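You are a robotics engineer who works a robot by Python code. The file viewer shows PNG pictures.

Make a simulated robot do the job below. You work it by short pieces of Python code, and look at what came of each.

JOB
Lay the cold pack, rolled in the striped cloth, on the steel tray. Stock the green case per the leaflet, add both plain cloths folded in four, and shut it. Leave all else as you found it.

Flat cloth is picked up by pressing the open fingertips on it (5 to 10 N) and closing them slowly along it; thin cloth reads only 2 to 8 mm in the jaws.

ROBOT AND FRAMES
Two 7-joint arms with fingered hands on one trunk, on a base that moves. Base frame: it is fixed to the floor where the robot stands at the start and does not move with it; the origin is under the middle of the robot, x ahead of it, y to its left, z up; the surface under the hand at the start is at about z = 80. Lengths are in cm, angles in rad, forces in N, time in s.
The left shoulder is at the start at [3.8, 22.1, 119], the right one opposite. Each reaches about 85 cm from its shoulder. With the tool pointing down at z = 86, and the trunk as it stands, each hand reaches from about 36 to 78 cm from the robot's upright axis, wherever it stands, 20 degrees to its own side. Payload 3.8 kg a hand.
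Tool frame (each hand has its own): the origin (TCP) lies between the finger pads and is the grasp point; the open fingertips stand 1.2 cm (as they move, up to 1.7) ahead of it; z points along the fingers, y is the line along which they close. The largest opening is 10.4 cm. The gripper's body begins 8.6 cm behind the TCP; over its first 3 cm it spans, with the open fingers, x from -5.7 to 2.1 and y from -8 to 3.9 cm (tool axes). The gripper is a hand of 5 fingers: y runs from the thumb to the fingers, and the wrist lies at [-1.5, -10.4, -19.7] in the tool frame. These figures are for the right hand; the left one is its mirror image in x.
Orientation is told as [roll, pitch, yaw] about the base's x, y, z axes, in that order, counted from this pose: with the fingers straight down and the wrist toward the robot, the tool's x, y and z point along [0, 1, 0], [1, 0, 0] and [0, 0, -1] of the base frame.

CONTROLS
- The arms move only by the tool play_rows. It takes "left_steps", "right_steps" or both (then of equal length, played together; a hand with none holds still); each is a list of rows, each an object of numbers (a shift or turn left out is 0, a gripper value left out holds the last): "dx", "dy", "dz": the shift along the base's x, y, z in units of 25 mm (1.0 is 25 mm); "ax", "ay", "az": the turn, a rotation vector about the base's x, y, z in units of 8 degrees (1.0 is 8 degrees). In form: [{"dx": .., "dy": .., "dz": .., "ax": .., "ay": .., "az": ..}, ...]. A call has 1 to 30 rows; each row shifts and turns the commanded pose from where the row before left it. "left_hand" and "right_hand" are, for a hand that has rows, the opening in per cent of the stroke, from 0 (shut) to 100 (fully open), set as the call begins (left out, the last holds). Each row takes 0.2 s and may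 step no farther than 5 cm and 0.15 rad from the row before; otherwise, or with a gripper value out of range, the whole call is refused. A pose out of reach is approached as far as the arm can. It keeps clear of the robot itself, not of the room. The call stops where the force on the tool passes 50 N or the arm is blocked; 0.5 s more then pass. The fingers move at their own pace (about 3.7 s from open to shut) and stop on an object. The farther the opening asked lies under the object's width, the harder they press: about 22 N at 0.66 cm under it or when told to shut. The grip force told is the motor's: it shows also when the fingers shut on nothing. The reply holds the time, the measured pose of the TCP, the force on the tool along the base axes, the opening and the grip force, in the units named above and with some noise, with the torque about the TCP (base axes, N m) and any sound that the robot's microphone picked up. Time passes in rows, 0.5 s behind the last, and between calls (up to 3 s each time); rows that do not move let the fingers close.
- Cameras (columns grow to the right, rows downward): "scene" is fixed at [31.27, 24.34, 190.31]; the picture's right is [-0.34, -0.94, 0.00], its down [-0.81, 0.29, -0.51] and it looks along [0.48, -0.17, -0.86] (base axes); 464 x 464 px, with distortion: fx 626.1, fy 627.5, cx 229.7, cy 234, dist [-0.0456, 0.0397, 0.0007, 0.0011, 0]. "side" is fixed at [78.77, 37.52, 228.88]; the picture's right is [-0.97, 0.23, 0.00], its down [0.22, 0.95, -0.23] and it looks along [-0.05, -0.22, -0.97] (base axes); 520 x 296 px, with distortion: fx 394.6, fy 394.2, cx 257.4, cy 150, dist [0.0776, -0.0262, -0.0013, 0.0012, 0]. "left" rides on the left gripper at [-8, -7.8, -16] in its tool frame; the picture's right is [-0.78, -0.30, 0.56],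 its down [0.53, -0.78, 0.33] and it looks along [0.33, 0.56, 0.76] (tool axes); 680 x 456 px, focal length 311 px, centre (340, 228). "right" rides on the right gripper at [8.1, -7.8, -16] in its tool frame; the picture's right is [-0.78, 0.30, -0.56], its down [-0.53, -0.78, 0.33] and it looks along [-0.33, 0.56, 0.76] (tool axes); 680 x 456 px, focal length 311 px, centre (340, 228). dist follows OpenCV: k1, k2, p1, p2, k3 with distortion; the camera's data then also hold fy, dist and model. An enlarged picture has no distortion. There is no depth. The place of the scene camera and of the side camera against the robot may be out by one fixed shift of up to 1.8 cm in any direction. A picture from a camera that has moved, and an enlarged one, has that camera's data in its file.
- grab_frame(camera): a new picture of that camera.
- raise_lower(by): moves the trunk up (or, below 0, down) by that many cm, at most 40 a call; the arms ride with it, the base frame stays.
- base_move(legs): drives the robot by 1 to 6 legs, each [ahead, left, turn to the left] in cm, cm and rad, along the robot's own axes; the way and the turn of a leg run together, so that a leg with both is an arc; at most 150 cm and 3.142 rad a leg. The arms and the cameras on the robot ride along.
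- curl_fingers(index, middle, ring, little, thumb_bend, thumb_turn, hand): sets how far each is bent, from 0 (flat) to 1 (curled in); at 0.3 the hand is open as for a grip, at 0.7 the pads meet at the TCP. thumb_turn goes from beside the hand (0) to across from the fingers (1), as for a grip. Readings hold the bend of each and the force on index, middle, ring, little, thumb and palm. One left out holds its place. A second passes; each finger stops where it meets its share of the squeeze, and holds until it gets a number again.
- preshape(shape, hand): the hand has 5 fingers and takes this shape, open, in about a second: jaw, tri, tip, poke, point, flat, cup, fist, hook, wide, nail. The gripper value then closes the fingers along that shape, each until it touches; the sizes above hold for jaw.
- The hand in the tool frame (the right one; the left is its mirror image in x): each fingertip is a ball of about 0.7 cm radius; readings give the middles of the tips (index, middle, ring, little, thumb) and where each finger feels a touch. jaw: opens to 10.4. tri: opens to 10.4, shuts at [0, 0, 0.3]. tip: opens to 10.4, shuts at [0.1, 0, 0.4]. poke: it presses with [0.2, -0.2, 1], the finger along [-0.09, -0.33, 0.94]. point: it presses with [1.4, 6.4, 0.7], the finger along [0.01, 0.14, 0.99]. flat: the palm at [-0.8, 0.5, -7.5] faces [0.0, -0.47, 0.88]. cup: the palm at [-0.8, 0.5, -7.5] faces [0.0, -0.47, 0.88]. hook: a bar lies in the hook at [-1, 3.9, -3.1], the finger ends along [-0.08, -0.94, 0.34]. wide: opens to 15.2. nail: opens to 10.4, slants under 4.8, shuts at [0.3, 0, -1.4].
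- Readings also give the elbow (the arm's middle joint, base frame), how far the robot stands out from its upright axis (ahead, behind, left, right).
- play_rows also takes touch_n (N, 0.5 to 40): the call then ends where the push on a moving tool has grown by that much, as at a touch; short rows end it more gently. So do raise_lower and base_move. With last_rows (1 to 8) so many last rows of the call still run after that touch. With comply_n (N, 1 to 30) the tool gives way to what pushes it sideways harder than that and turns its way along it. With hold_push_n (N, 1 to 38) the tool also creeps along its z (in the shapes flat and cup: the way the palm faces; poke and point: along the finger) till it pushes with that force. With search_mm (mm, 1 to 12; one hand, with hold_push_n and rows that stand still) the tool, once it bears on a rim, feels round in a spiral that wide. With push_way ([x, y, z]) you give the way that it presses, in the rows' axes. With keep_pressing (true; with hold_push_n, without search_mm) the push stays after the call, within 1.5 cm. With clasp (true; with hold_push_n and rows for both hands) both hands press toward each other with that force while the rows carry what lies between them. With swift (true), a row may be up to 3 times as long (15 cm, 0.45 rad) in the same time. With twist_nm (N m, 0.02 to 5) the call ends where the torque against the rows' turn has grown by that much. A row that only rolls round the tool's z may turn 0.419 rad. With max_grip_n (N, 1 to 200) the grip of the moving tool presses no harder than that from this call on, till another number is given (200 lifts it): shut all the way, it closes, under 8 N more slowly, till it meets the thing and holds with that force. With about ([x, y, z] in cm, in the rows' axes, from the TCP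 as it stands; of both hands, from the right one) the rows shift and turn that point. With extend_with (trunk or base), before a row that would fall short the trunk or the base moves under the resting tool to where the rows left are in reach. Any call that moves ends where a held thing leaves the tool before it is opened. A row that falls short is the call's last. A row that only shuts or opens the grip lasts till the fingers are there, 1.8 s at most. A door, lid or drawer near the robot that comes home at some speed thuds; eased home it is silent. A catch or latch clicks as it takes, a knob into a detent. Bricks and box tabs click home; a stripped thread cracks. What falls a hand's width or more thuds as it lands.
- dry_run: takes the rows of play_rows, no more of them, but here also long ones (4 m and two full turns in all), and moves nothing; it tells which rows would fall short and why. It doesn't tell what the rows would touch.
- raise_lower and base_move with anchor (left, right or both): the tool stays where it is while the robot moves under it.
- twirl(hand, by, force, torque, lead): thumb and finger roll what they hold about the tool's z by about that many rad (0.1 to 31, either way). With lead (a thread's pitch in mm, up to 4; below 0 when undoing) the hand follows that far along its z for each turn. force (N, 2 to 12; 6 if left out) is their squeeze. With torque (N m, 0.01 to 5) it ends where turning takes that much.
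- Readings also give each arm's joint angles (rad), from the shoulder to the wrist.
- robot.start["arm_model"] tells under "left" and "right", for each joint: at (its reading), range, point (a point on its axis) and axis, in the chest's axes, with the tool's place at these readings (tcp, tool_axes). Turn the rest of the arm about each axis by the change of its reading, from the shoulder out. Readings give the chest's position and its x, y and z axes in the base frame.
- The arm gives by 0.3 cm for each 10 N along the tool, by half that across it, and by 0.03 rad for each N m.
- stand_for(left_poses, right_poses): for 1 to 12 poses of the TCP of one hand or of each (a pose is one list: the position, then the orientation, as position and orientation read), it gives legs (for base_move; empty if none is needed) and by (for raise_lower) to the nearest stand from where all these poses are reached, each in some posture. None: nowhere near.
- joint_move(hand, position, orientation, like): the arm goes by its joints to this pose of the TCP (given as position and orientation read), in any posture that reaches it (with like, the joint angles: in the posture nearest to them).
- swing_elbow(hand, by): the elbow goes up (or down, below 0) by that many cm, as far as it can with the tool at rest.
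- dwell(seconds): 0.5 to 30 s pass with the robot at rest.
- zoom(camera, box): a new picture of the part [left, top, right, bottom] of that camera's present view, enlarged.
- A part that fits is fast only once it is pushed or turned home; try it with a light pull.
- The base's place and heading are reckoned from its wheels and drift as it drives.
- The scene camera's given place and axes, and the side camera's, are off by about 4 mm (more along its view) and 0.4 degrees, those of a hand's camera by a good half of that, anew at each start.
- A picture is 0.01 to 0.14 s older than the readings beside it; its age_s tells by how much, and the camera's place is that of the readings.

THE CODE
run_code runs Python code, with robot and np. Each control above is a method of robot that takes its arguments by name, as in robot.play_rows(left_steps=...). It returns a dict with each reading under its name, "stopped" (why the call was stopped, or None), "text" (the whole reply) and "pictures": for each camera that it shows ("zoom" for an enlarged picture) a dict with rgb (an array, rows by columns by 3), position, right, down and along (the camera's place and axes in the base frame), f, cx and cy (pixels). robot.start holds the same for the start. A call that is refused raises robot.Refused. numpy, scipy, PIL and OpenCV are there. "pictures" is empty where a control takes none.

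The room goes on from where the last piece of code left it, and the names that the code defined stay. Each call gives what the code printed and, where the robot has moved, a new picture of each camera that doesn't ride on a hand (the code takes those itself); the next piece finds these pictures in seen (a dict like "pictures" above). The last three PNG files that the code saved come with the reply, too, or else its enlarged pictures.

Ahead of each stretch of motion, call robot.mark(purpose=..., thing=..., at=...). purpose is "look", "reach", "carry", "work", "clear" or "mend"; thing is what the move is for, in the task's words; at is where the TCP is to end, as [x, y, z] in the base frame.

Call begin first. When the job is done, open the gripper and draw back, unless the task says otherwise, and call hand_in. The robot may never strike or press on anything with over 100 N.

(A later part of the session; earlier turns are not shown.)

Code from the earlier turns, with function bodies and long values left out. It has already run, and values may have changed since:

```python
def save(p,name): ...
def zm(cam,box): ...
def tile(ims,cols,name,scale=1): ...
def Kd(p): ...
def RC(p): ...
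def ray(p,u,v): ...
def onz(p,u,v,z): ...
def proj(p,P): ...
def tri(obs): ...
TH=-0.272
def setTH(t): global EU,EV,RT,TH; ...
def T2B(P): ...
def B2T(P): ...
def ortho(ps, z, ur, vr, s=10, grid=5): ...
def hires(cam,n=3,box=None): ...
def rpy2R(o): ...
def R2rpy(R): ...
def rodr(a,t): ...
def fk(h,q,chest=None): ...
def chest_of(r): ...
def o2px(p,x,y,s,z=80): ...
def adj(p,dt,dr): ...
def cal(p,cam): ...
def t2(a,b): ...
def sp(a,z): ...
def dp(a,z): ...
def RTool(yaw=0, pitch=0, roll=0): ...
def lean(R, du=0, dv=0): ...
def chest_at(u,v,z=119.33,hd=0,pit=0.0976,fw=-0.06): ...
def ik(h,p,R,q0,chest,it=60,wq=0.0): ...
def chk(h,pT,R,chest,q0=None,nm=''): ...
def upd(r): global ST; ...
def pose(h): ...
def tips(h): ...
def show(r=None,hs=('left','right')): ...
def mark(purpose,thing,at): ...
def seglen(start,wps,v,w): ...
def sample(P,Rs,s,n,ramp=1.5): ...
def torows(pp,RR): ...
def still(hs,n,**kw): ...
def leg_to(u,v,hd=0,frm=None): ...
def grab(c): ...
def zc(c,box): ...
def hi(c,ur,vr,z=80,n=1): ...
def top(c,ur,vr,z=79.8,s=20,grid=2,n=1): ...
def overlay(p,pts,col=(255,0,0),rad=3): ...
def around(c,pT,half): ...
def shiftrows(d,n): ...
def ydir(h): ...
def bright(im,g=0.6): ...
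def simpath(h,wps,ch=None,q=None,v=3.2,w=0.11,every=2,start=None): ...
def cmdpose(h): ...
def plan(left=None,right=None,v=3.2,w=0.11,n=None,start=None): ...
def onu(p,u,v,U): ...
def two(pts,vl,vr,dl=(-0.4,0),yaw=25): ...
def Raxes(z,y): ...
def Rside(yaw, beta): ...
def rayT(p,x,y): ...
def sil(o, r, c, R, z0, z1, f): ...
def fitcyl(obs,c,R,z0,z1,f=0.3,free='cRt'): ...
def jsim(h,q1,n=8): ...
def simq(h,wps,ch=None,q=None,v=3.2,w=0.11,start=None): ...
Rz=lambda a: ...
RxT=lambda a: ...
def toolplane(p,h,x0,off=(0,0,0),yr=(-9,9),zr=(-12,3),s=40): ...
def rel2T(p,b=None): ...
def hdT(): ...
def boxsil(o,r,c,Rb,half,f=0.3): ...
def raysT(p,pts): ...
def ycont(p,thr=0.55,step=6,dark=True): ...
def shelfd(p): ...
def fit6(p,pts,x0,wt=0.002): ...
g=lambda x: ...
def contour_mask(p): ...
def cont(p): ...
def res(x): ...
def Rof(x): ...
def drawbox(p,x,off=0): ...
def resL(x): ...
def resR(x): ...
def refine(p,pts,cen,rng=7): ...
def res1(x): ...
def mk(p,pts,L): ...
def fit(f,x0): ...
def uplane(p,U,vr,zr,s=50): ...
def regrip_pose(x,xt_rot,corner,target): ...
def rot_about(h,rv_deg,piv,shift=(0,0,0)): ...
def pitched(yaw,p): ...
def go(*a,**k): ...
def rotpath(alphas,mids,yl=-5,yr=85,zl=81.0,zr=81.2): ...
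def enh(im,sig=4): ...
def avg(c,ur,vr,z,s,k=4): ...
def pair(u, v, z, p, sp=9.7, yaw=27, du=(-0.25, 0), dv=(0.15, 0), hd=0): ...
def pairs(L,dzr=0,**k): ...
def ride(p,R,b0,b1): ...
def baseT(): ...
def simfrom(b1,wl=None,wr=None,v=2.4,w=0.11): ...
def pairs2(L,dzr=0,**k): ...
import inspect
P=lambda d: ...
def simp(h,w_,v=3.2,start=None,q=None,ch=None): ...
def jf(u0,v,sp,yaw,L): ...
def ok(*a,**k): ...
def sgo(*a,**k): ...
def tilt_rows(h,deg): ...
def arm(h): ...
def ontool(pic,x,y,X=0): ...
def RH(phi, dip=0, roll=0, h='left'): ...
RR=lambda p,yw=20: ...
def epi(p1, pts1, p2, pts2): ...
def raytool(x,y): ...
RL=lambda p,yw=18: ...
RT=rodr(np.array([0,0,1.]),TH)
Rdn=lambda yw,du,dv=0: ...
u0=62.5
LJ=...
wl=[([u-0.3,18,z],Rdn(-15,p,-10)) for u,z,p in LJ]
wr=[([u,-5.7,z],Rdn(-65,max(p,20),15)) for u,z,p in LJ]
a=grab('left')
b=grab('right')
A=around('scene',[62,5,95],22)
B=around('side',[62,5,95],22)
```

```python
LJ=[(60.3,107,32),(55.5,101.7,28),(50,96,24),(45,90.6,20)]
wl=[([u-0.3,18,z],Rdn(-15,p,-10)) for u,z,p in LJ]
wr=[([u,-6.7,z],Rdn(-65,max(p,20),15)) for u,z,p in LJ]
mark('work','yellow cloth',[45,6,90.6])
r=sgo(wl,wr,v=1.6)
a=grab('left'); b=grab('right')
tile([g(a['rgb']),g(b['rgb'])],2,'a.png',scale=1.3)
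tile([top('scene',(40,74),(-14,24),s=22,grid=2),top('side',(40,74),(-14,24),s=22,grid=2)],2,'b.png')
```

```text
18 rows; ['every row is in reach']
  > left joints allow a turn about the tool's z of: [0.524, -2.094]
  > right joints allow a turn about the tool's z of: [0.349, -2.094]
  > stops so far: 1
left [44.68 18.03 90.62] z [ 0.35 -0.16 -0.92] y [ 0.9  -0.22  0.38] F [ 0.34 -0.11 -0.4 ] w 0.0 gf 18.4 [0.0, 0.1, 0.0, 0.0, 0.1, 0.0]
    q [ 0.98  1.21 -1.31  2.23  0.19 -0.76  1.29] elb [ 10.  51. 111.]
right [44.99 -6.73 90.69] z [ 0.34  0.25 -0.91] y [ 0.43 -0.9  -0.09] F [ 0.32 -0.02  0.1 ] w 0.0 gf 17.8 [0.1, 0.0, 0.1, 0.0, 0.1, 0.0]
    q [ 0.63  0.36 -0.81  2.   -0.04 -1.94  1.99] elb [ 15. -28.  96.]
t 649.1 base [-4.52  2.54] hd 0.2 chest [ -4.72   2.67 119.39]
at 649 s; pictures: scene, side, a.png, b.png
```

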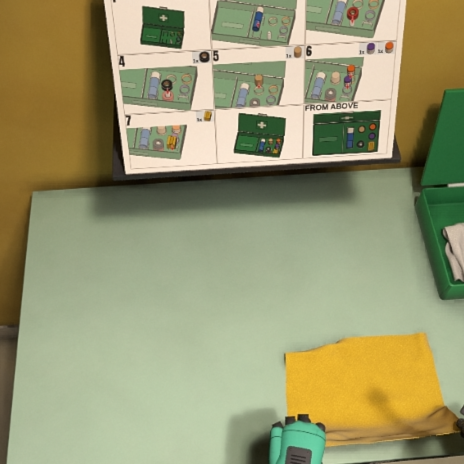

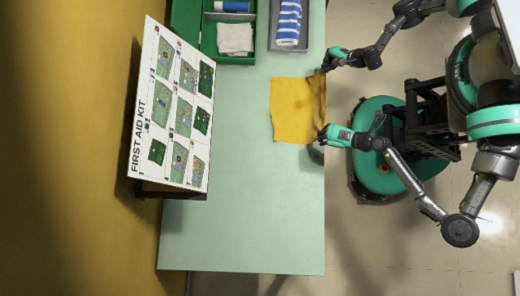

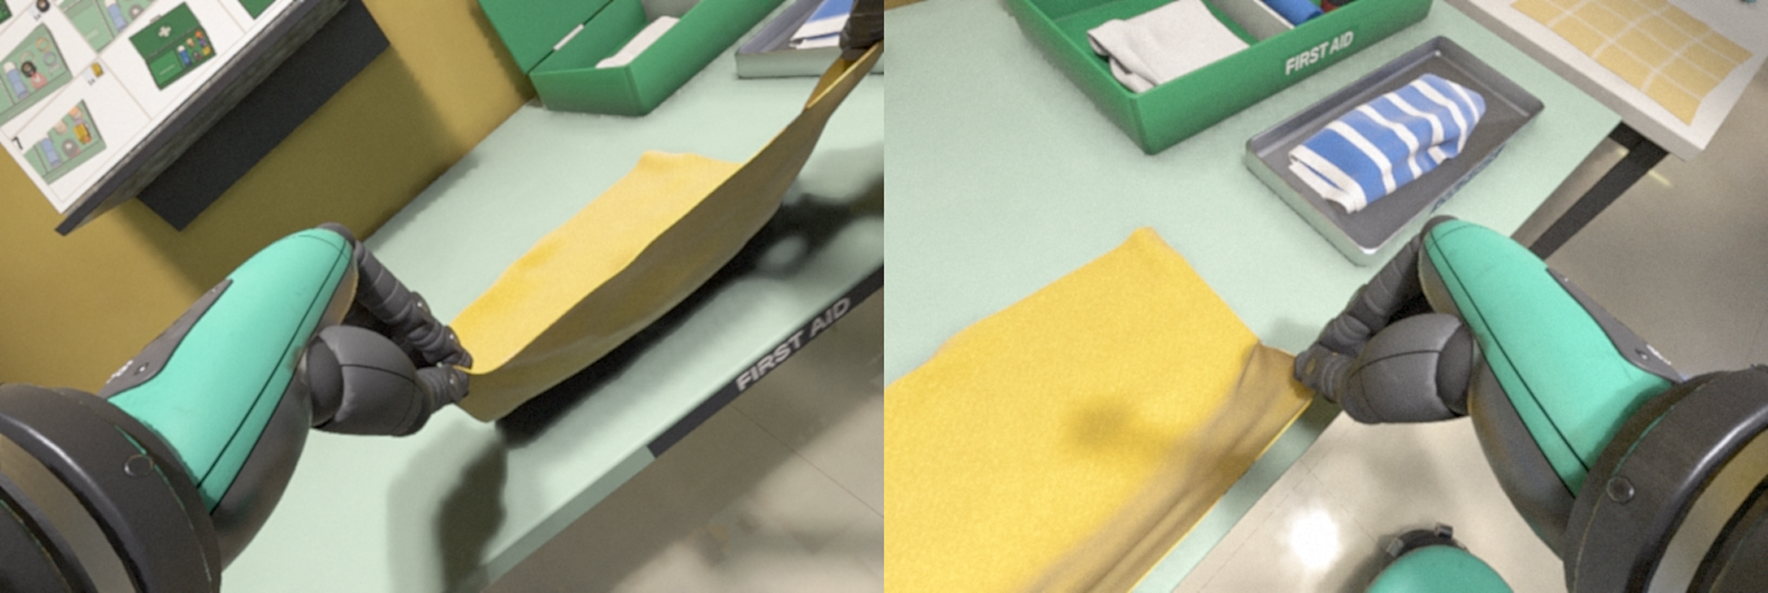

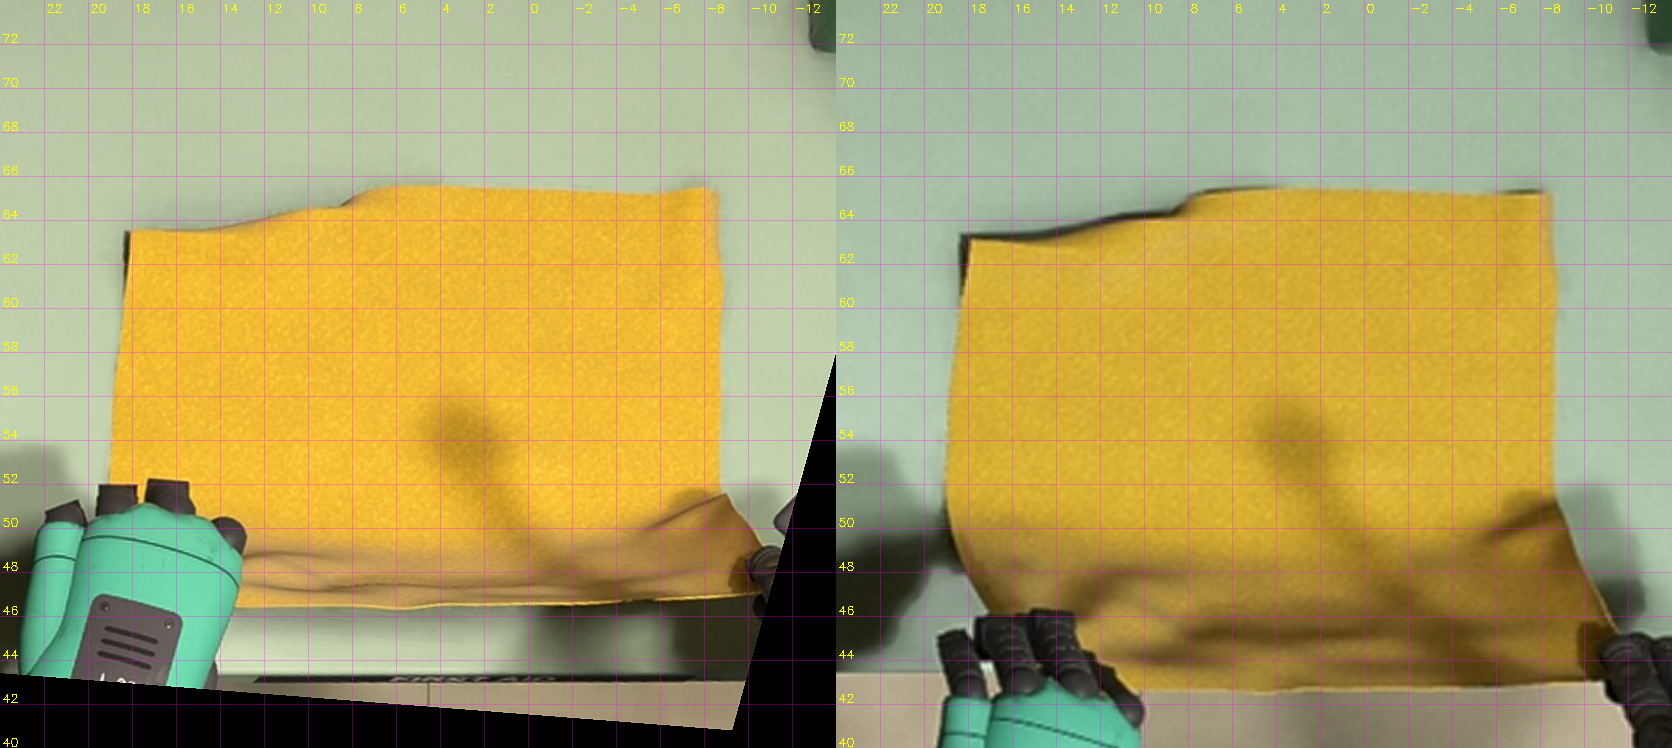

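```python
wl=[([39.7,18,90.4],Rdn(-15,20,-10))]; wr=[([40.3,-6.7,90.4],Rdn(-56,28,10))]
simp('left',wl); simp('right',wr)
r=sgo(wl,wr,v=1.4)
a=zc('right',[0,150,300,350])
tile([top('scene',(40,70),(-14,24),s=22,grid=2),top('side',(40,70),(-14,24),s=22,grid=2)],2,'b.png')
```

```text
left n 4 end [ 0.9   1.32 -1.32  2.38  0.07 -0.79  1.39] E 0.00 dq 0.09 mg [1.99 1.25 1.24 0.13 2.67 1.22 1.61] j6 -0.79..-0.76 wr [ 24.   25.1 104.6] elb [  7.  52. 113.]
right n 5 end [ 0.56  0.49 -1.01  2.2  -0.26 -1.93  2.03] E 0.00 dq 0.09 mg [1.71 0.76 1.55 0.31 2.6  0.06 0.98] j6 -1.94..-1.93 wr [ 24.5  -2.  105.5] elb [ 13. -31.  96.]
5 rows; ['every row is in reach']
  > left joints allow a turn about the tool's z of: [0.524, -1.92]
  > right joints allow a turn about the tool's z of: [0.698, -2.269]
  > stops so far: 1
left [39.73 17.98 90.34] z [ 0.34 -0.17 -0.92] y [ 0.9  -0.23  0.37] F [ 0.3  -0.33 -0.6 ] w 0.0 gf 17.8 [0.0, 0.1, 0.0, 0.0, 0.0, 0.1]
    q [ 0.89  1.32 -1.31  2.38  0.08 -0.78  1.39] elb [  7.  52. 113.]
right [40.26 -6.7  90.35] z [ 0.47  0.17 -0.87] y [ 0.53 -0.84  0.12] F [ 0.18  0.47 -0.3 ] w 0.0 gf 17.7 [0.0, 0.0, 0.0, 0.0, 0.1, 0.0]
    q [ 0.56  0.5  -1.01  2.2  -0.26 -1.93  2.03] elb [ 13. -31.  96.]
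t 650.6 base [-4.52  2.54] hd 0.2 chest [ -4.71   2.67 119.43]
at 651 s; pictures: scene, side, b.png
```

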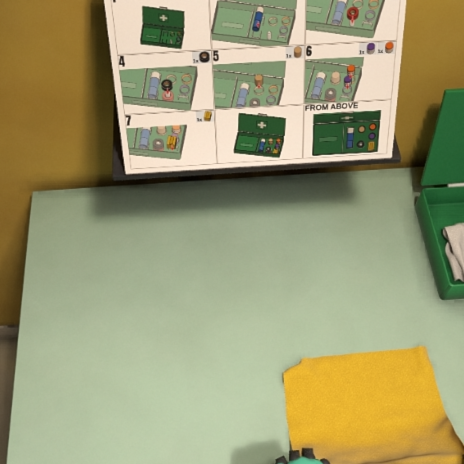

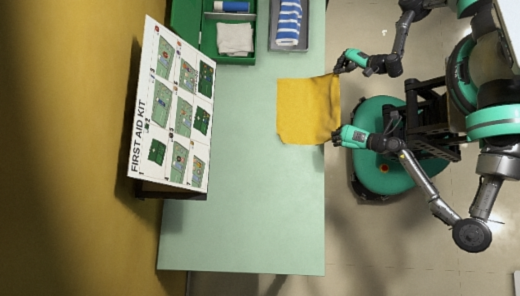

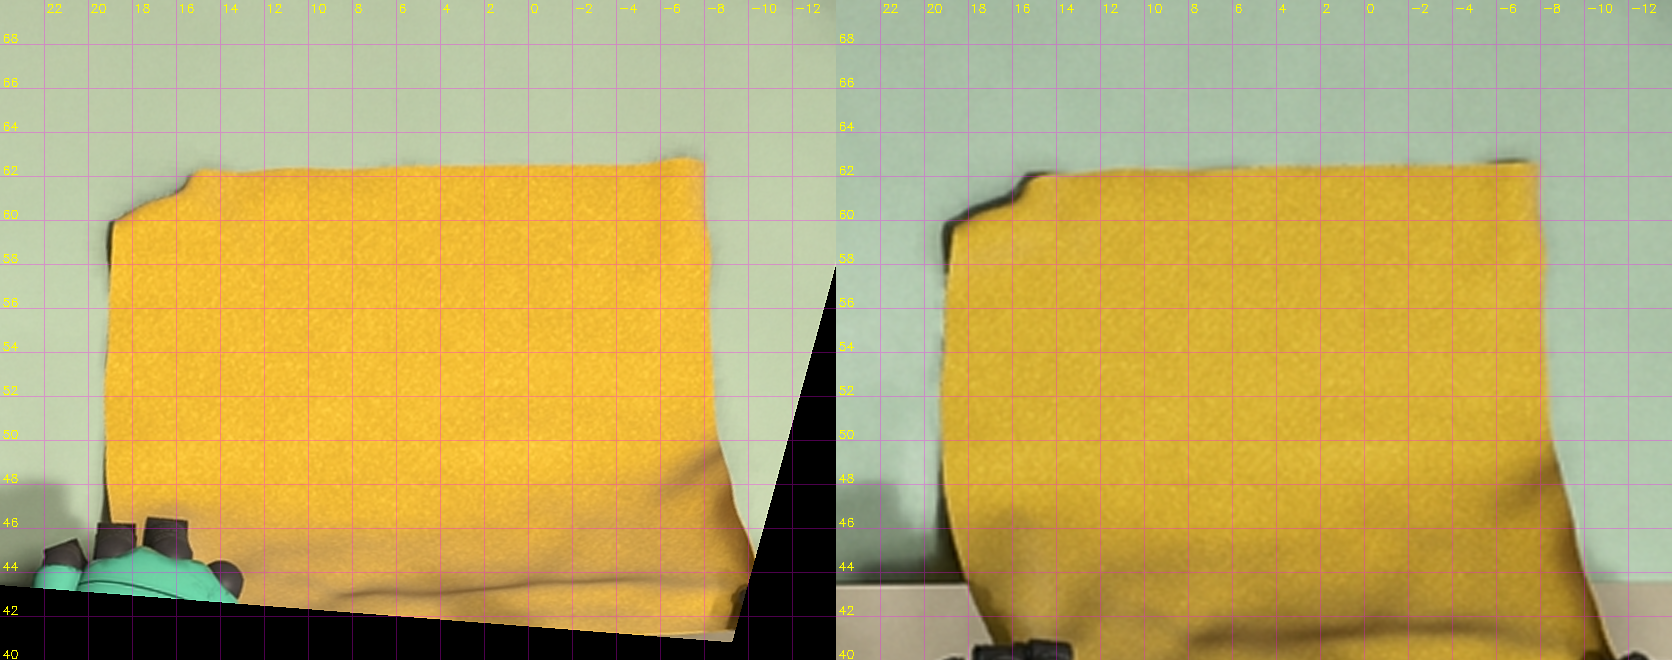

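```python
wl=[([37.2,17.5,90.2],Rdn(-15,20,-10))]; wr=[([37.9,-7.2,90.2],Rdn(-52,28,8))]
simp('left',wl); simp('right',wr)
r=sgo(wl,wr,v=1.0)
tile([top('scene',(40,70),(-14,24),s=22,grid=2),top('side',(40,70),(-14,24),s=22,grid=2)],2,'b.png')
```

```text
left n 4 end [ 0.85  1.35 -1.33  2.46 -0.01 -0.83  1.44] E 0.00 dq 0.05 mg [2.   1.22 1.24 0.06 2.79 1.18 1.56] j6 -0.83..-0.78 wr [ 21.5  24.6 104.4] elb [  6.  53. 113.]
right n 4 end [ 0.54  0.55 -1.08  2.27 -0.32 -1.95  2.  ] E 0.00 dq 0.04 mg [1.7  0.9  1.49 0.24 2.55 0.06 0.97] j6 -1.95..-1.93 wr [ 21.7  -2.3 104.8] elb [ 12. -32.  96.]
4 rows; ['every row is in reach']
  > left joints allow a turn about the tool's z of: [0.524, -1.745]
  > right joints allow a turn about the tool's z of: [0.698, -2.094]
  > stops so far: 1
left [37.14 17.59 90.2 ] z [ 0.34 -0.17 -0.92] y [ 0.9  -0.23  0.37] F [-0.1  -0.75 -0.6 ] w 0.0 gf 18.0 [0.0, 0.0, 0.1, 0.0, 0.0, 0.0]
    q [ 0.84  1.35 -1.32  2.46 -0.   -0.82  1.44] elb [  6.  53. 113.]
right [37.9 -7.2 90.2] z [ 0.47  0.13 -0.87] y [ 0.57 -0.8   0.18] F [0.35 0.62 0.2 ] w 0.0 gf 17.8 [0.1, 0.0, 0.0, 0.0, 0.0, 0.1]
    q [ 0.56  0.56 -1.09  2.27 -0.31 -1.95  2.01] elb [ 12. -33.  96.]
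t 652.2 base [-4.52  2.54] hd 0.2 chest [ -4.73   2.68 119.43]
at 652 s; pictures: scene, side, b.png
```

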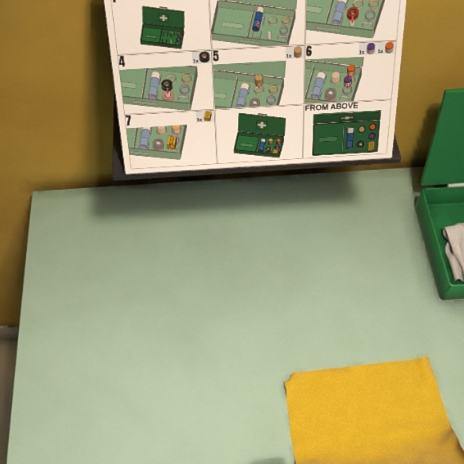

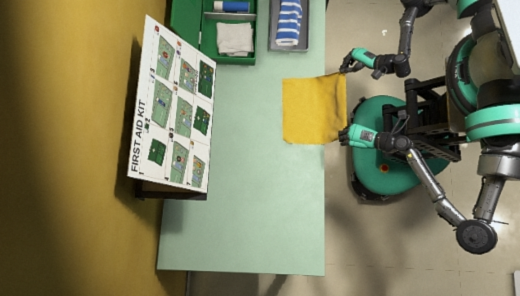

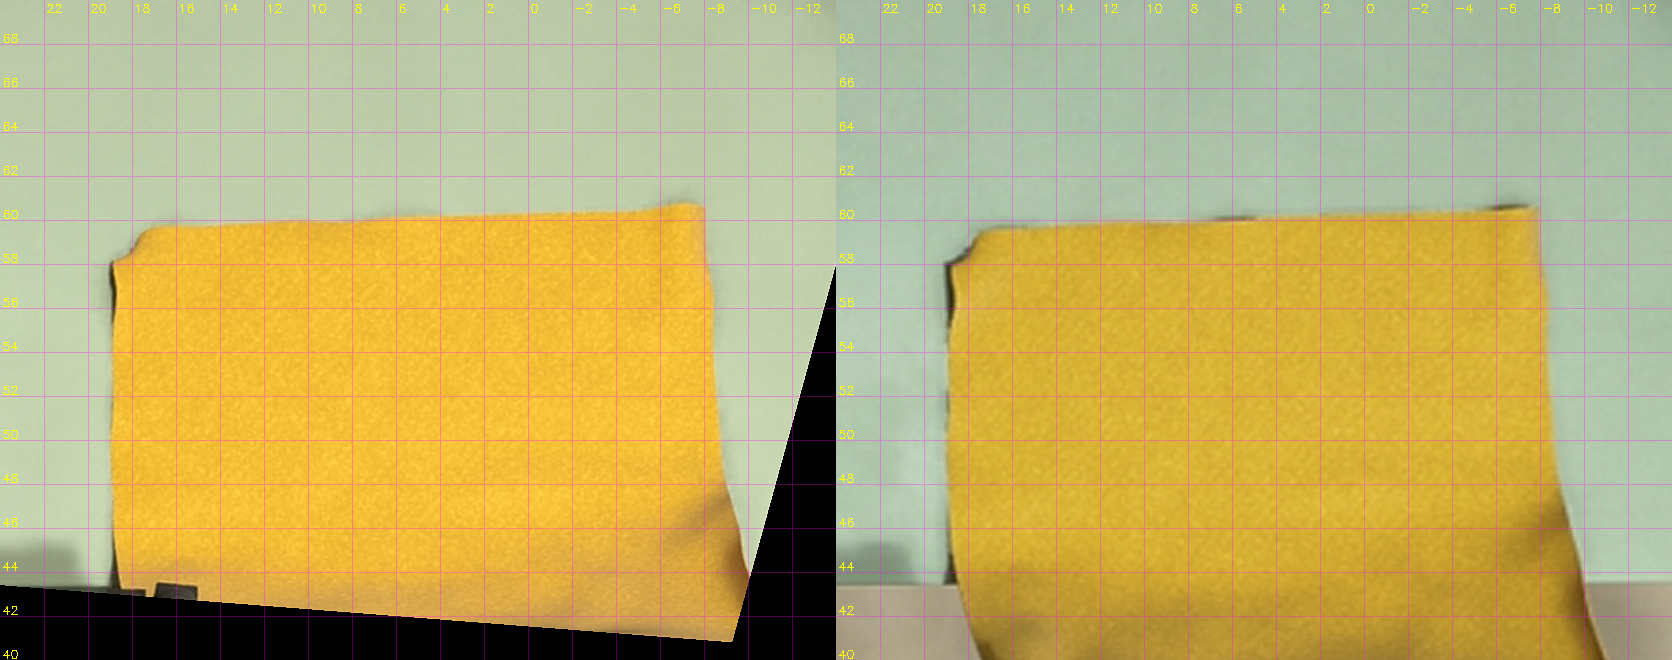

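```python
LJ=[(41.9,90.7,17),(45.2,90.7,15),(49.1,89.9,13),(52.6,87.7,11),(55.4,84.9,9)]
wl=[([u-0.5,18.1,z],Rdn(-15,p,-10)) for u,z,p in LJ]
wr=[([u+0.3,-6.7,z],Rdn(-56,p+8,12)) for u,z,p in LJ]
simp('left',wl); simp('right',wr)
mark('work','yellow cloth',[57,5.7,82.5])
r=sgo(wl,wr,v=1.6)
a=grab('left'); b=grab('right')
tile([g(a['rgb']),g(b['rgb'])],2,'a.png',scale=1.3)
tile([top('scene',(40,70),(-14,24),s=22,grid=2),top('side',(40,70),(-14,24),s=22,grid=2)],2,'b.png')
```

```text
left n 9 end [ 1.13  0.89 -1.37  1.66  0.72 -0.63  0.84] E 0.00 dq 0.17 mg [1.84 1.21 1.2  0.05 2.14 1.19 1.56] j6 -0.82..-0.63 wr [ 42.3  25.5 101.9] elb [ 17.  46. 109.]
right n 9 end [ 0.81  0.28 -0.88  1.5   0.01 -1.58  1.85] E 0.00 dq 0.14 mg [1.71 0.68 1.48 0.24 2.56 0.06 0.99] j6 -1.95..-1.58 wr [ 43.   -2.9 102.9] elb [ 19. -25.  99.]
14 rows; ['every row is in reach']
  > left joints allow a turn about the tool's z of: [0.175, -2.793]
  > right joints allow a turn about the tool's z of: [1.745, -1.745]
  > stops so far: 1
left [54.93 18.05 84.9 ] z [ 0.16 -0.17 -0.97] y [ 0.95 -0.24  0.2 ] F [ 0.08 -0.29 -0.2 ] w 0.0 gf 18.4 [0.0, 0.0, 0.1, 0.0, 0.1, 0.0]
    q [ 1.13  0.89 -1.37  1.66  0.72 -0.62  0.84] elb [ 17.  46. 109.]
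right [55.67 -6.72 84.92] z [ 0.29  0.21 -0.93] y [ 0.56 -0.83 -0.01] F [0.1  0.03 0.3 ] w 0.0 gf 17.9 [0.0, 0.0, 0.0, 0.0, 0.0, 0.0]
    q [ 0.8   0.28 -0.88  1.5   0.   -1.58  1.84] elb [ 19. -25.  98.]
t 655.5 base [-4.52  2.54] hd 0.2 chest [ -4.76   2.66 119.46]
at 656 s; pictures: scene, side, a.png, b.png
```

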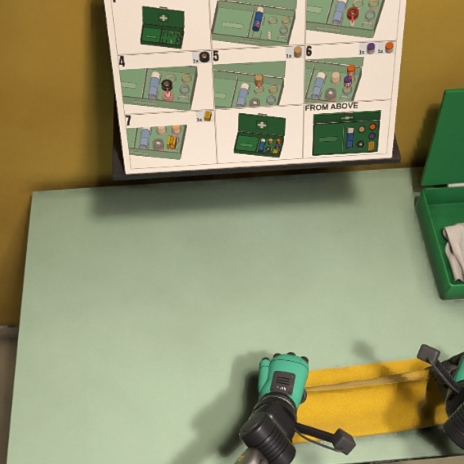

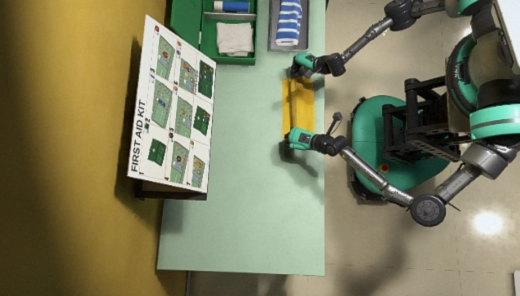

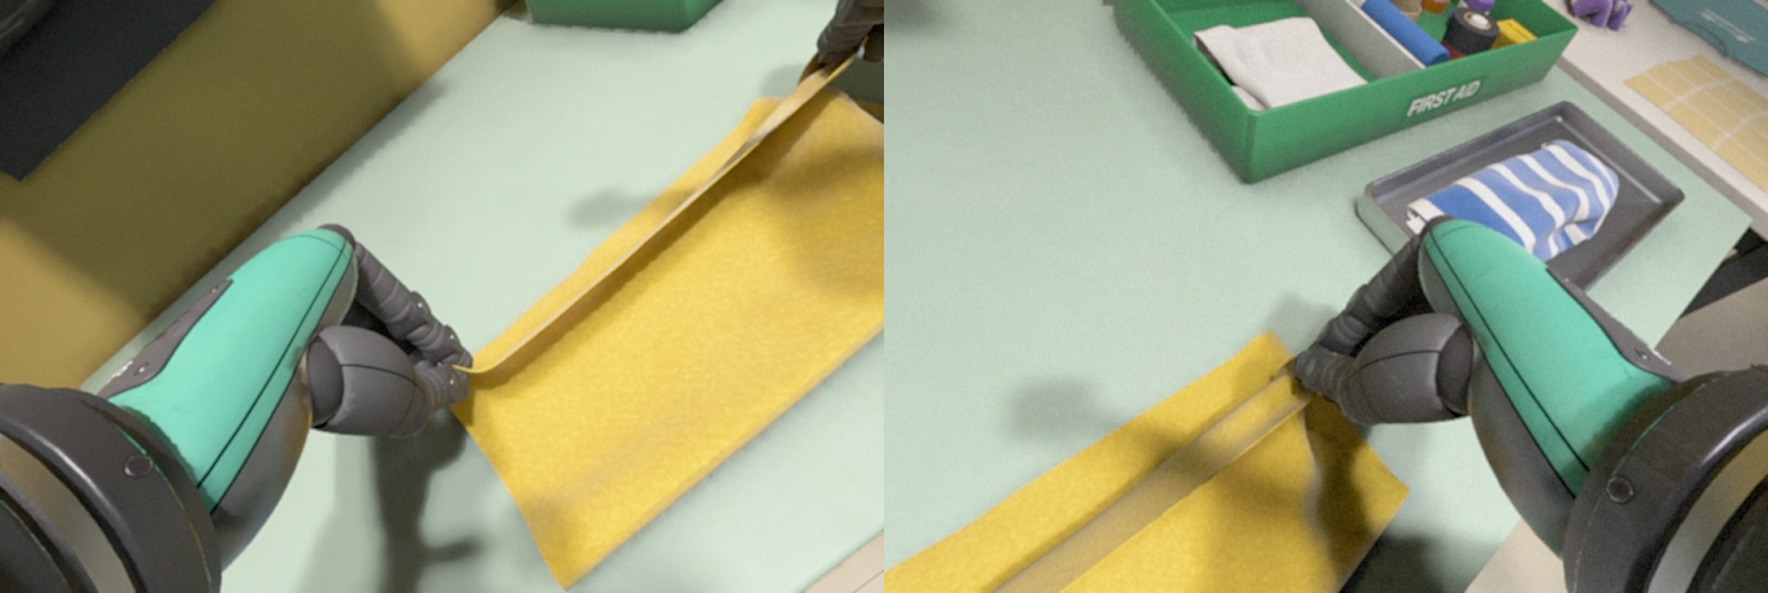

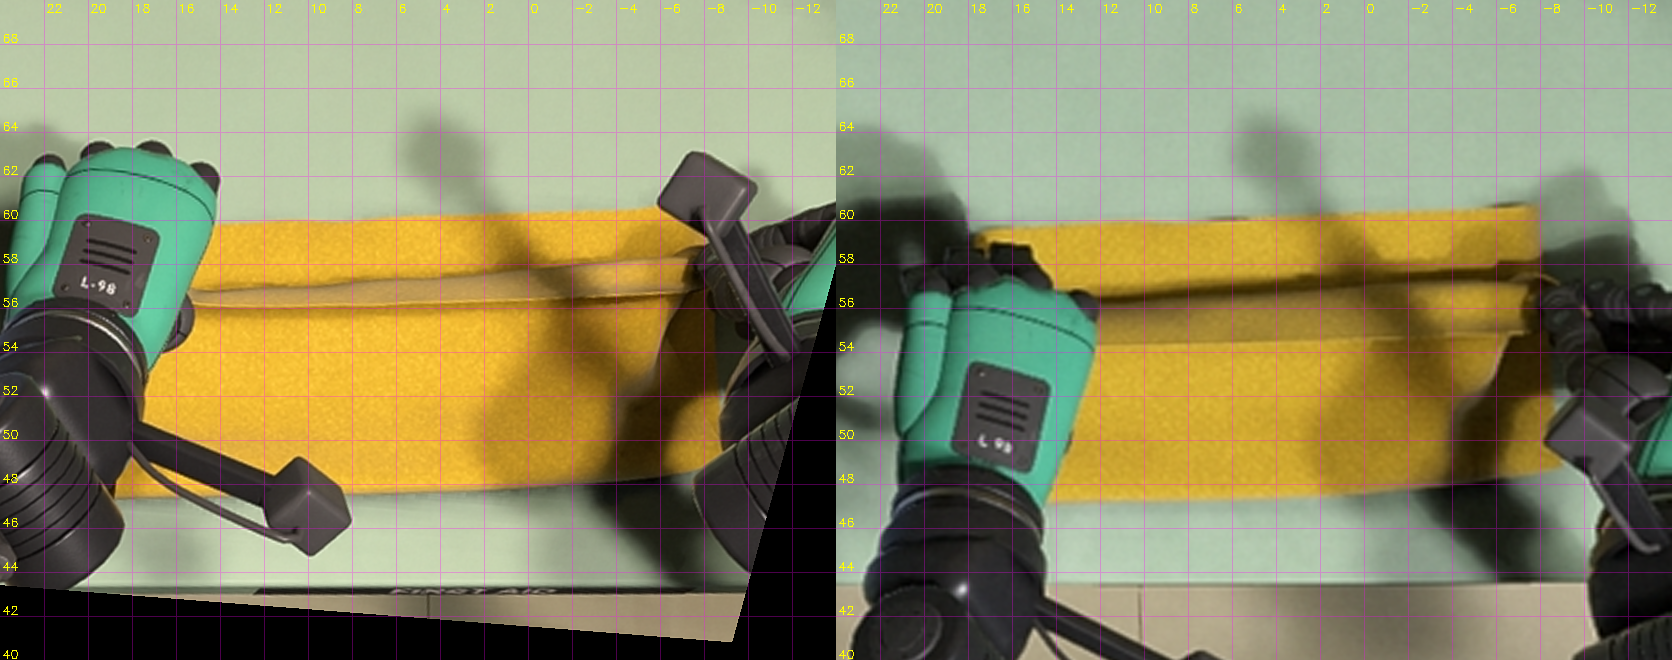

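```python
wl=[([57,18.1,83.9],Rdn(-15,0,-10)),([58.5,18.1,82.5],Rdn(-15,-12,-10))]
wr=[([57.9,-6.8,83.9],Rdn(-56,9,12)),([59.4,-6.9,82.6],Rdn(-56,0,12))]
simp('left',wl); simp('right',wr)
r=sgo(wl,wr,v=1.0,w=0.08)
a=grab('left'); b=grab('right')
tile([g(a['rgb']),g(b['rgb'])],2,'a.png',scale=1.3)
tile([top('scene',(40,70),(-14,24),s=22,grid=2),top('side',(40,70),(-14,24),s=22,grid=2)],2,'b.png')
```

```text
left n 6 end [ 1.3   0.59 -1.43  1.08  1.42 -0.84  0.27] E 0.00 dq 0.23 mg [1.67 0.99 1.12 0.86 1.44 1.16 2.16] j6 -0.84..-0.62 wr [ 53.   25.8 102.8] elb [ 24.  39. 110.]
right n 6 end [ 1.03  0.09 -0.82  0.97  0.2  -1.54  1.59] E 0.00 dq 0.16 mg [1.94 0.49 1.69 0.93 2.66 0.43 1.16] j6 -1.58..-1.54 wr [ 52.3  -3.4 103.5] elb [ 24. -20. 103.]
7 rows; ['every row is in reach']
  > left joints allow a turn about the tool's z of: [0.698, -1.396]
  > right joints allow a turn about the tool's z of: [0.349, -2.269]
  > stops so far: 1
left [58.52 18.06 82.45] z [-0.21 -0.17 -0.96] y [ 0.95 -0.27 -0.16] F [-0.14 -0.97  0.2 ] w 0.0 gf 17.8 [0.0, 0.0, 0.0, 0.0, 0.0, 0.1]
    q [ 1.28  0.58 -1.4   1.08  1.41 -0.85  0.26] elb [ 24.  38. 110.]
right [59.45 -6.88 82.66] z [-0.01  0.2  -0.98] y [ 0.56 -0.81 -0.17] F [-0.12  0.8   0.  ] w 0.0 gf 17.8 [0.1, 0.0, 0.0, 0.1, 0.0, 0.1]
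    q [ 1.03  0.08 -0.81  0.95  0.19 -1.54  1.58] elb [ 24. -20. 103.]
t 657.4 base [-4.52  2.54] hd 0.2 chest [ -4.74   2.66 119.52]
at 657 s; pictures: scene, side, a.png, b.png
```

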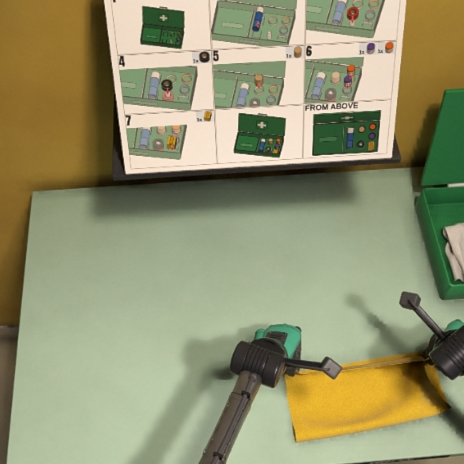

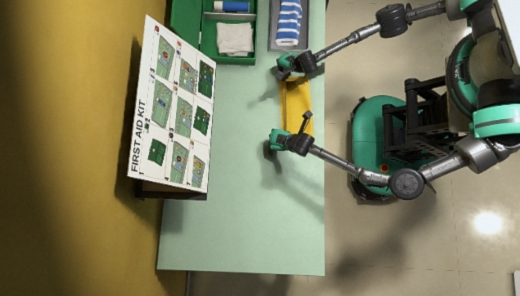

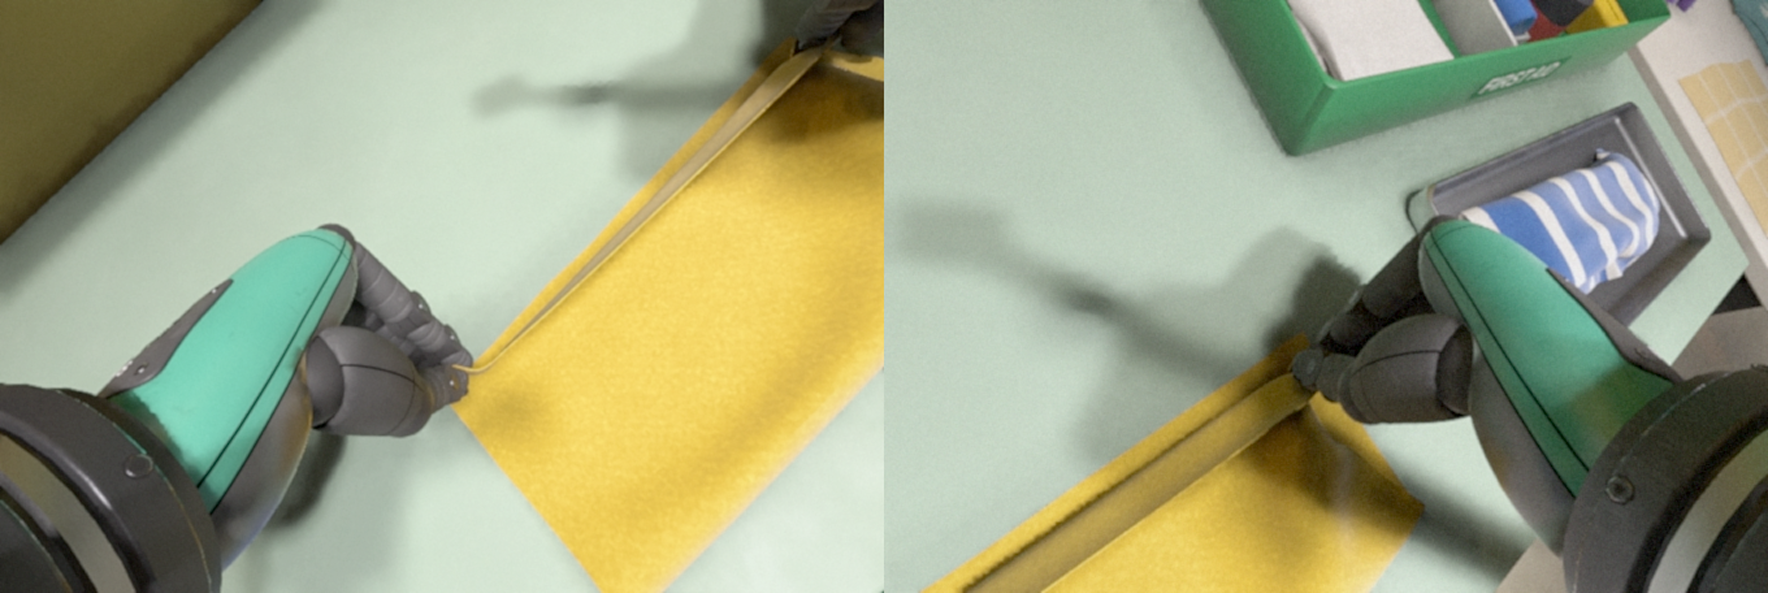

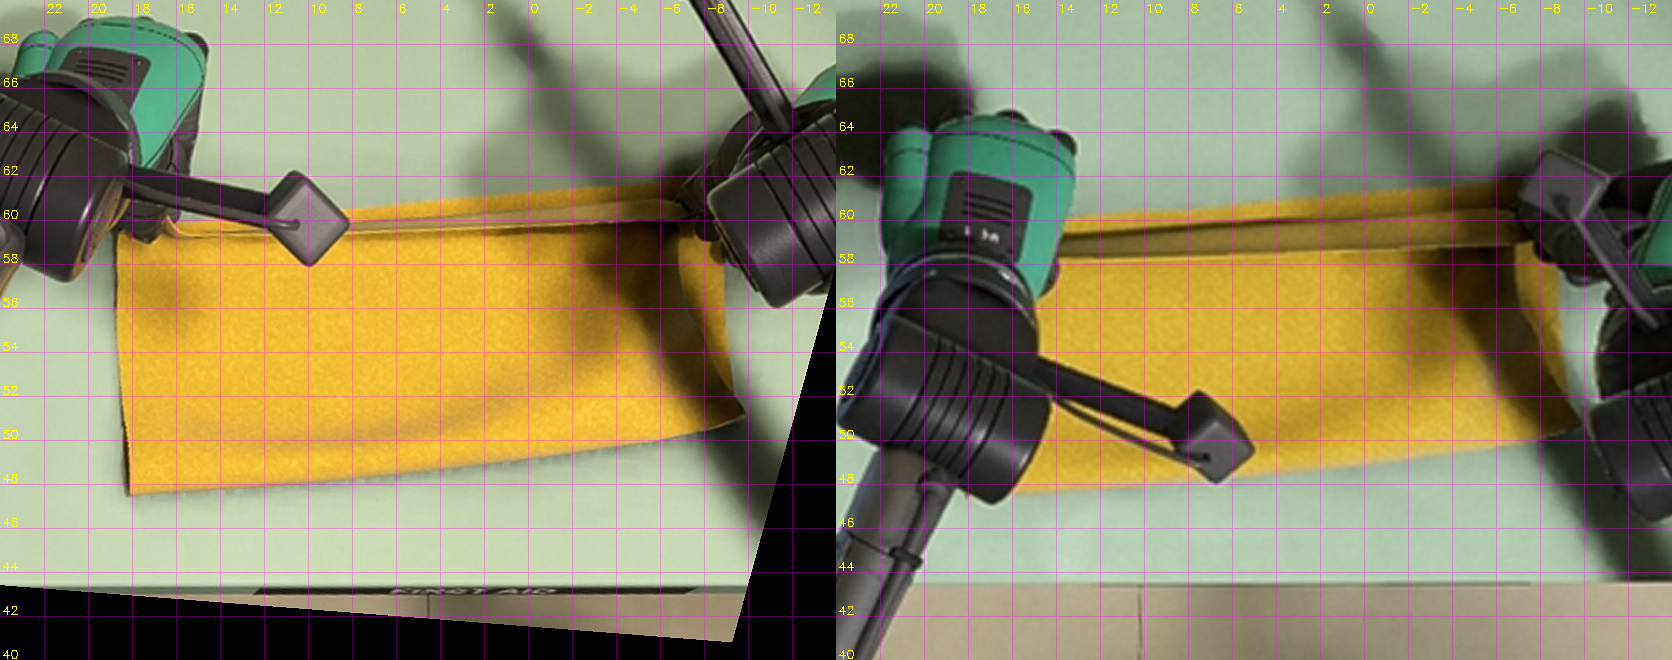

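```python
mark('clear','yellow cloth',[61,5.7,88])
r=upd(robot.play_rows(left_steps=shiftrows([0.3,0,0.2],5),right_steps=shiftrows([0,0,0.3],5),left_hand=30,right_hand=30)); show(r)
a=grab('left'); b=grab('right')
tile([g(a['rgb']),g(b['rgb'])],2,'a.png',scale=1.3)
tile([top('scene',(40,70),(-14,24),s=22,grid=2),top('side',(40,70),(-14,24),s=22,grid=2)],2,'b.png')
```

```text
> left joints allow a turn about the tool's z of: [0.698, -1.396]
  > right joints allow a turn about the tool's z of: [0.349, -2.269]
  > stops so far: 1
left [58.84 18.1  82.68] z [-0.21 -0.17 -0.96] y [ 0.95 -0.27 -0.16] F [-0.06 -0.54 -0.1 ] w 3.08 gf 0.0 [0.0, 0.0, 0.1, 0.0, 0.0, 0.0]
    q [ 1.29  0.58 -1.4   1.06  1.42 -0.86  0.25] elb [ 24.  38. 110.]
right [59.51 -6.86 82.87] z [-0.    0.2  -0.98] y [ 0.56 -0.81 -0.17] F [ 0.12 -0.07  0.  ] w 3.18 gf 0.1 [0.0, 0.1, 0.0, 0.0, 0.1, 0.0]
    q [ 1.03  0.08 -0.81  0.95  0.19 -1.54  1.58] elb [ 24. -20. 103.]
t 659.4 base [-4.52  2.54] hd 0.2 chest [ -4.74   2.67 119.52]
at 659 s; pictures: scene, side, a.png, b.png
```

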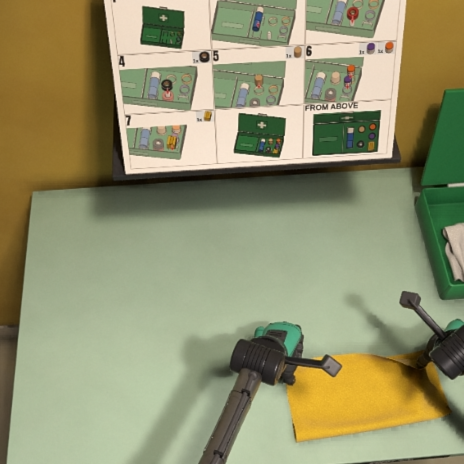

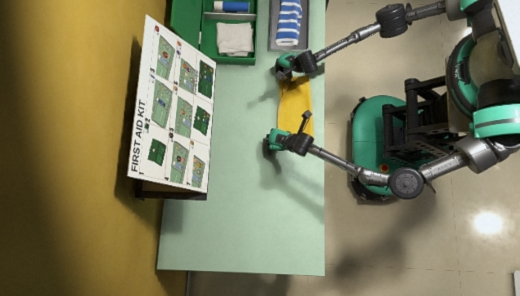

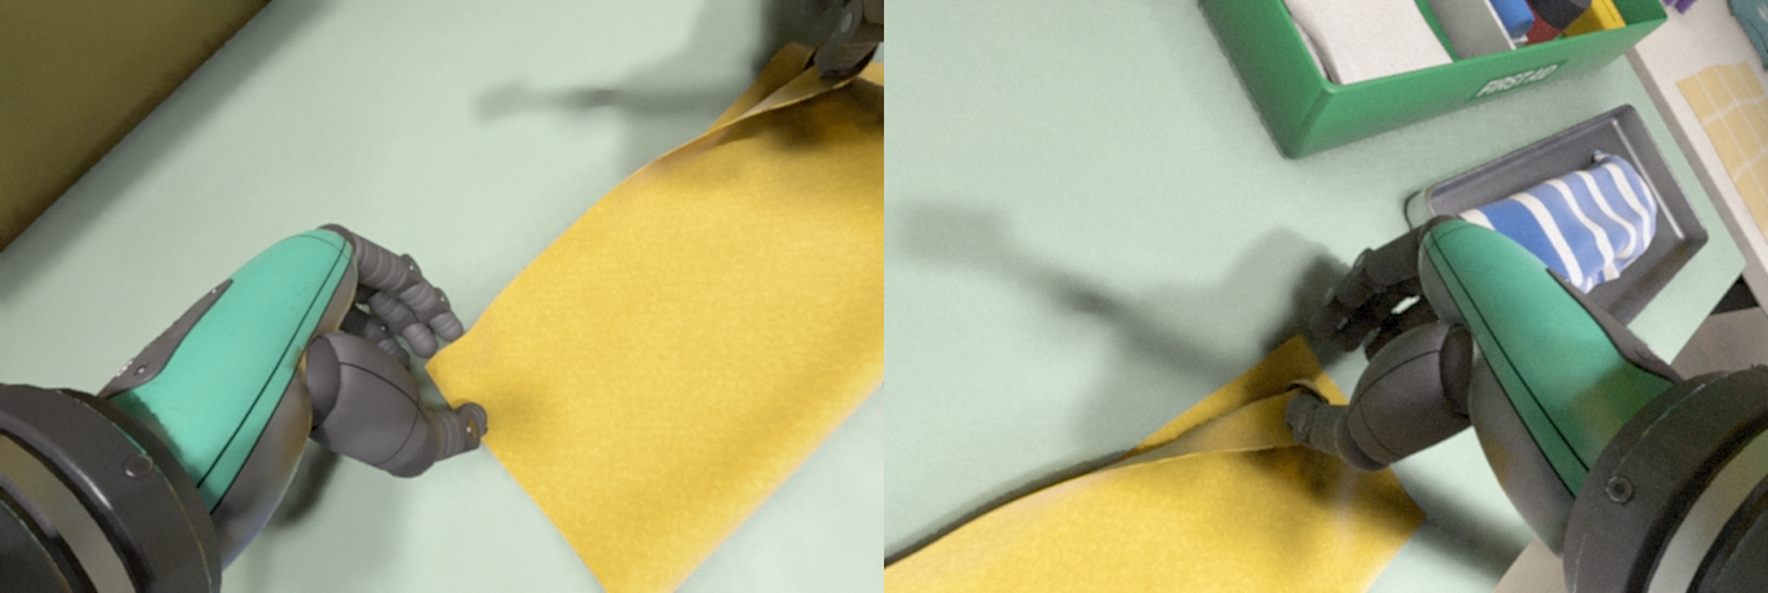

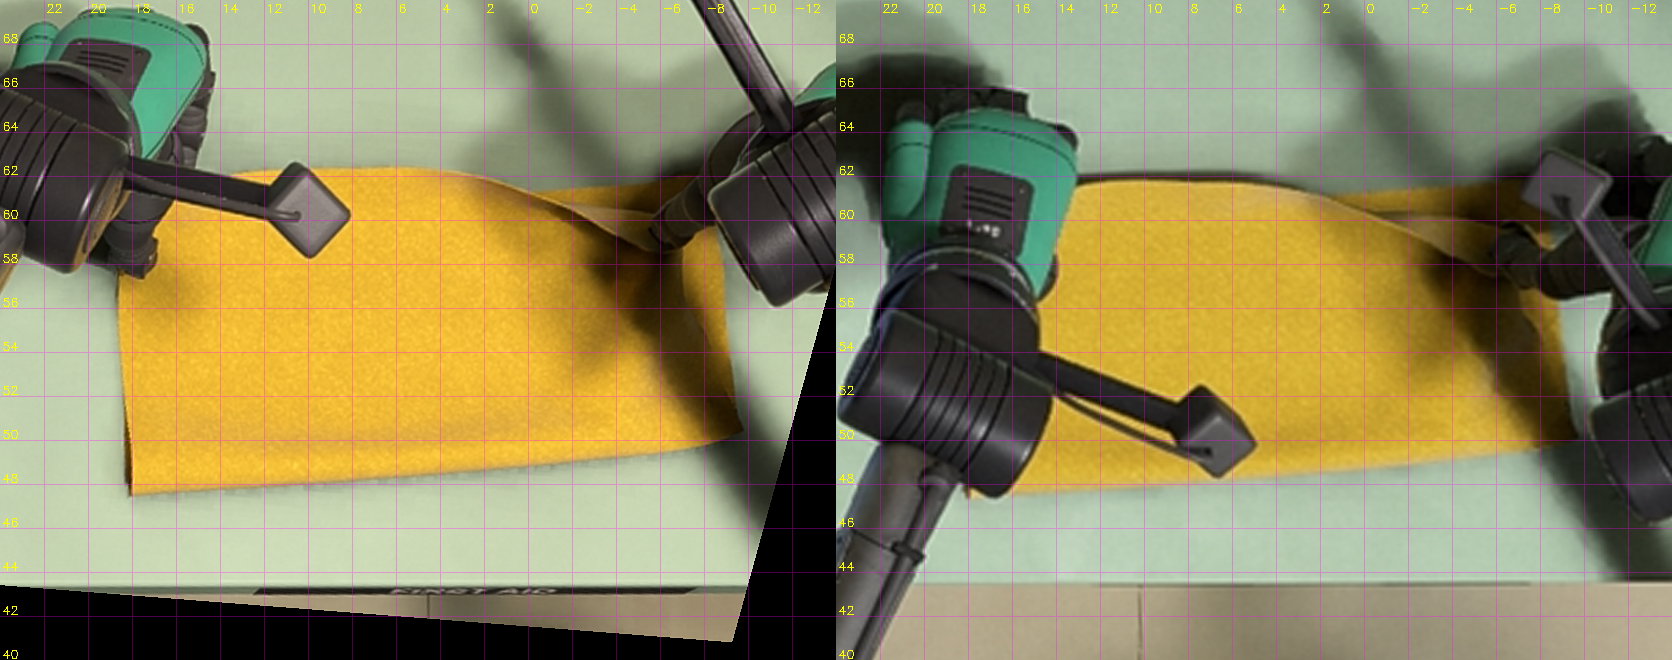

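```python
wl=[([58.8,18.1,85.5],Rdn(-15,-8,-10)),([57,16,89],Rdn(-22,2,-5))]
wr=[([60.2,-7.6,85.3],Rdn(-56,3,12)),([59,-10,90.5],Rdn(-45,14,8))]
r=sgo(wl,wr,v=1.6)
a=grab('left'); b=grab('right')
tile([g(a['rgb']),g(b['rgb'])],2,'a.png',scale=1.3)
tile([top('scene',(40,70),(-14,24),s=22,grid=2),top('side',(40,70),(-14,24),s=22,grid=2)],2,'b.png')
```

```text
7 rows; ['every row is in reach']
  > left joints allow a turn about the tool's z of: [1.396, -2.269]
  > right joints allow a turn about the tool's z of: [1.396, -2.793]
  > stops so far: 1
left [57.04 15.98 88.98] z [ 0.04 -0.09 -1.  ] y [ 0.93 -0.37  0.07] F [0. 0. 0.] w 3.08 gf 0.0 [0.0, 0.1, 0.0, 0.0, 0.0, 0.0]
    q [ 1.35  0.77 -1.46  1.51  1.09 -0.77  0.52] elb [ 21.  43. 112.]
right [ 58.92 -10.02  90.5 ] z [ 0.24  0.14 -0.96] y [ 0.7  -0.72  0.07] F [0.24 0.27 0.3 ] w 3.18 gf 0.0 [0.1, 0.1, 0.0, 0.1, 0.0, 0.0]
    q [ 0.93  0.35 -0.85  1.49  0.11 -1.55  1.56] elb [ 21. -27. 102.]
t 661.2 base [-4.52  2.54] hd 0.2 chest [ -4.72   2.67 119.49]
at 661 s; pictures: scene, side, a.png, b.png
```

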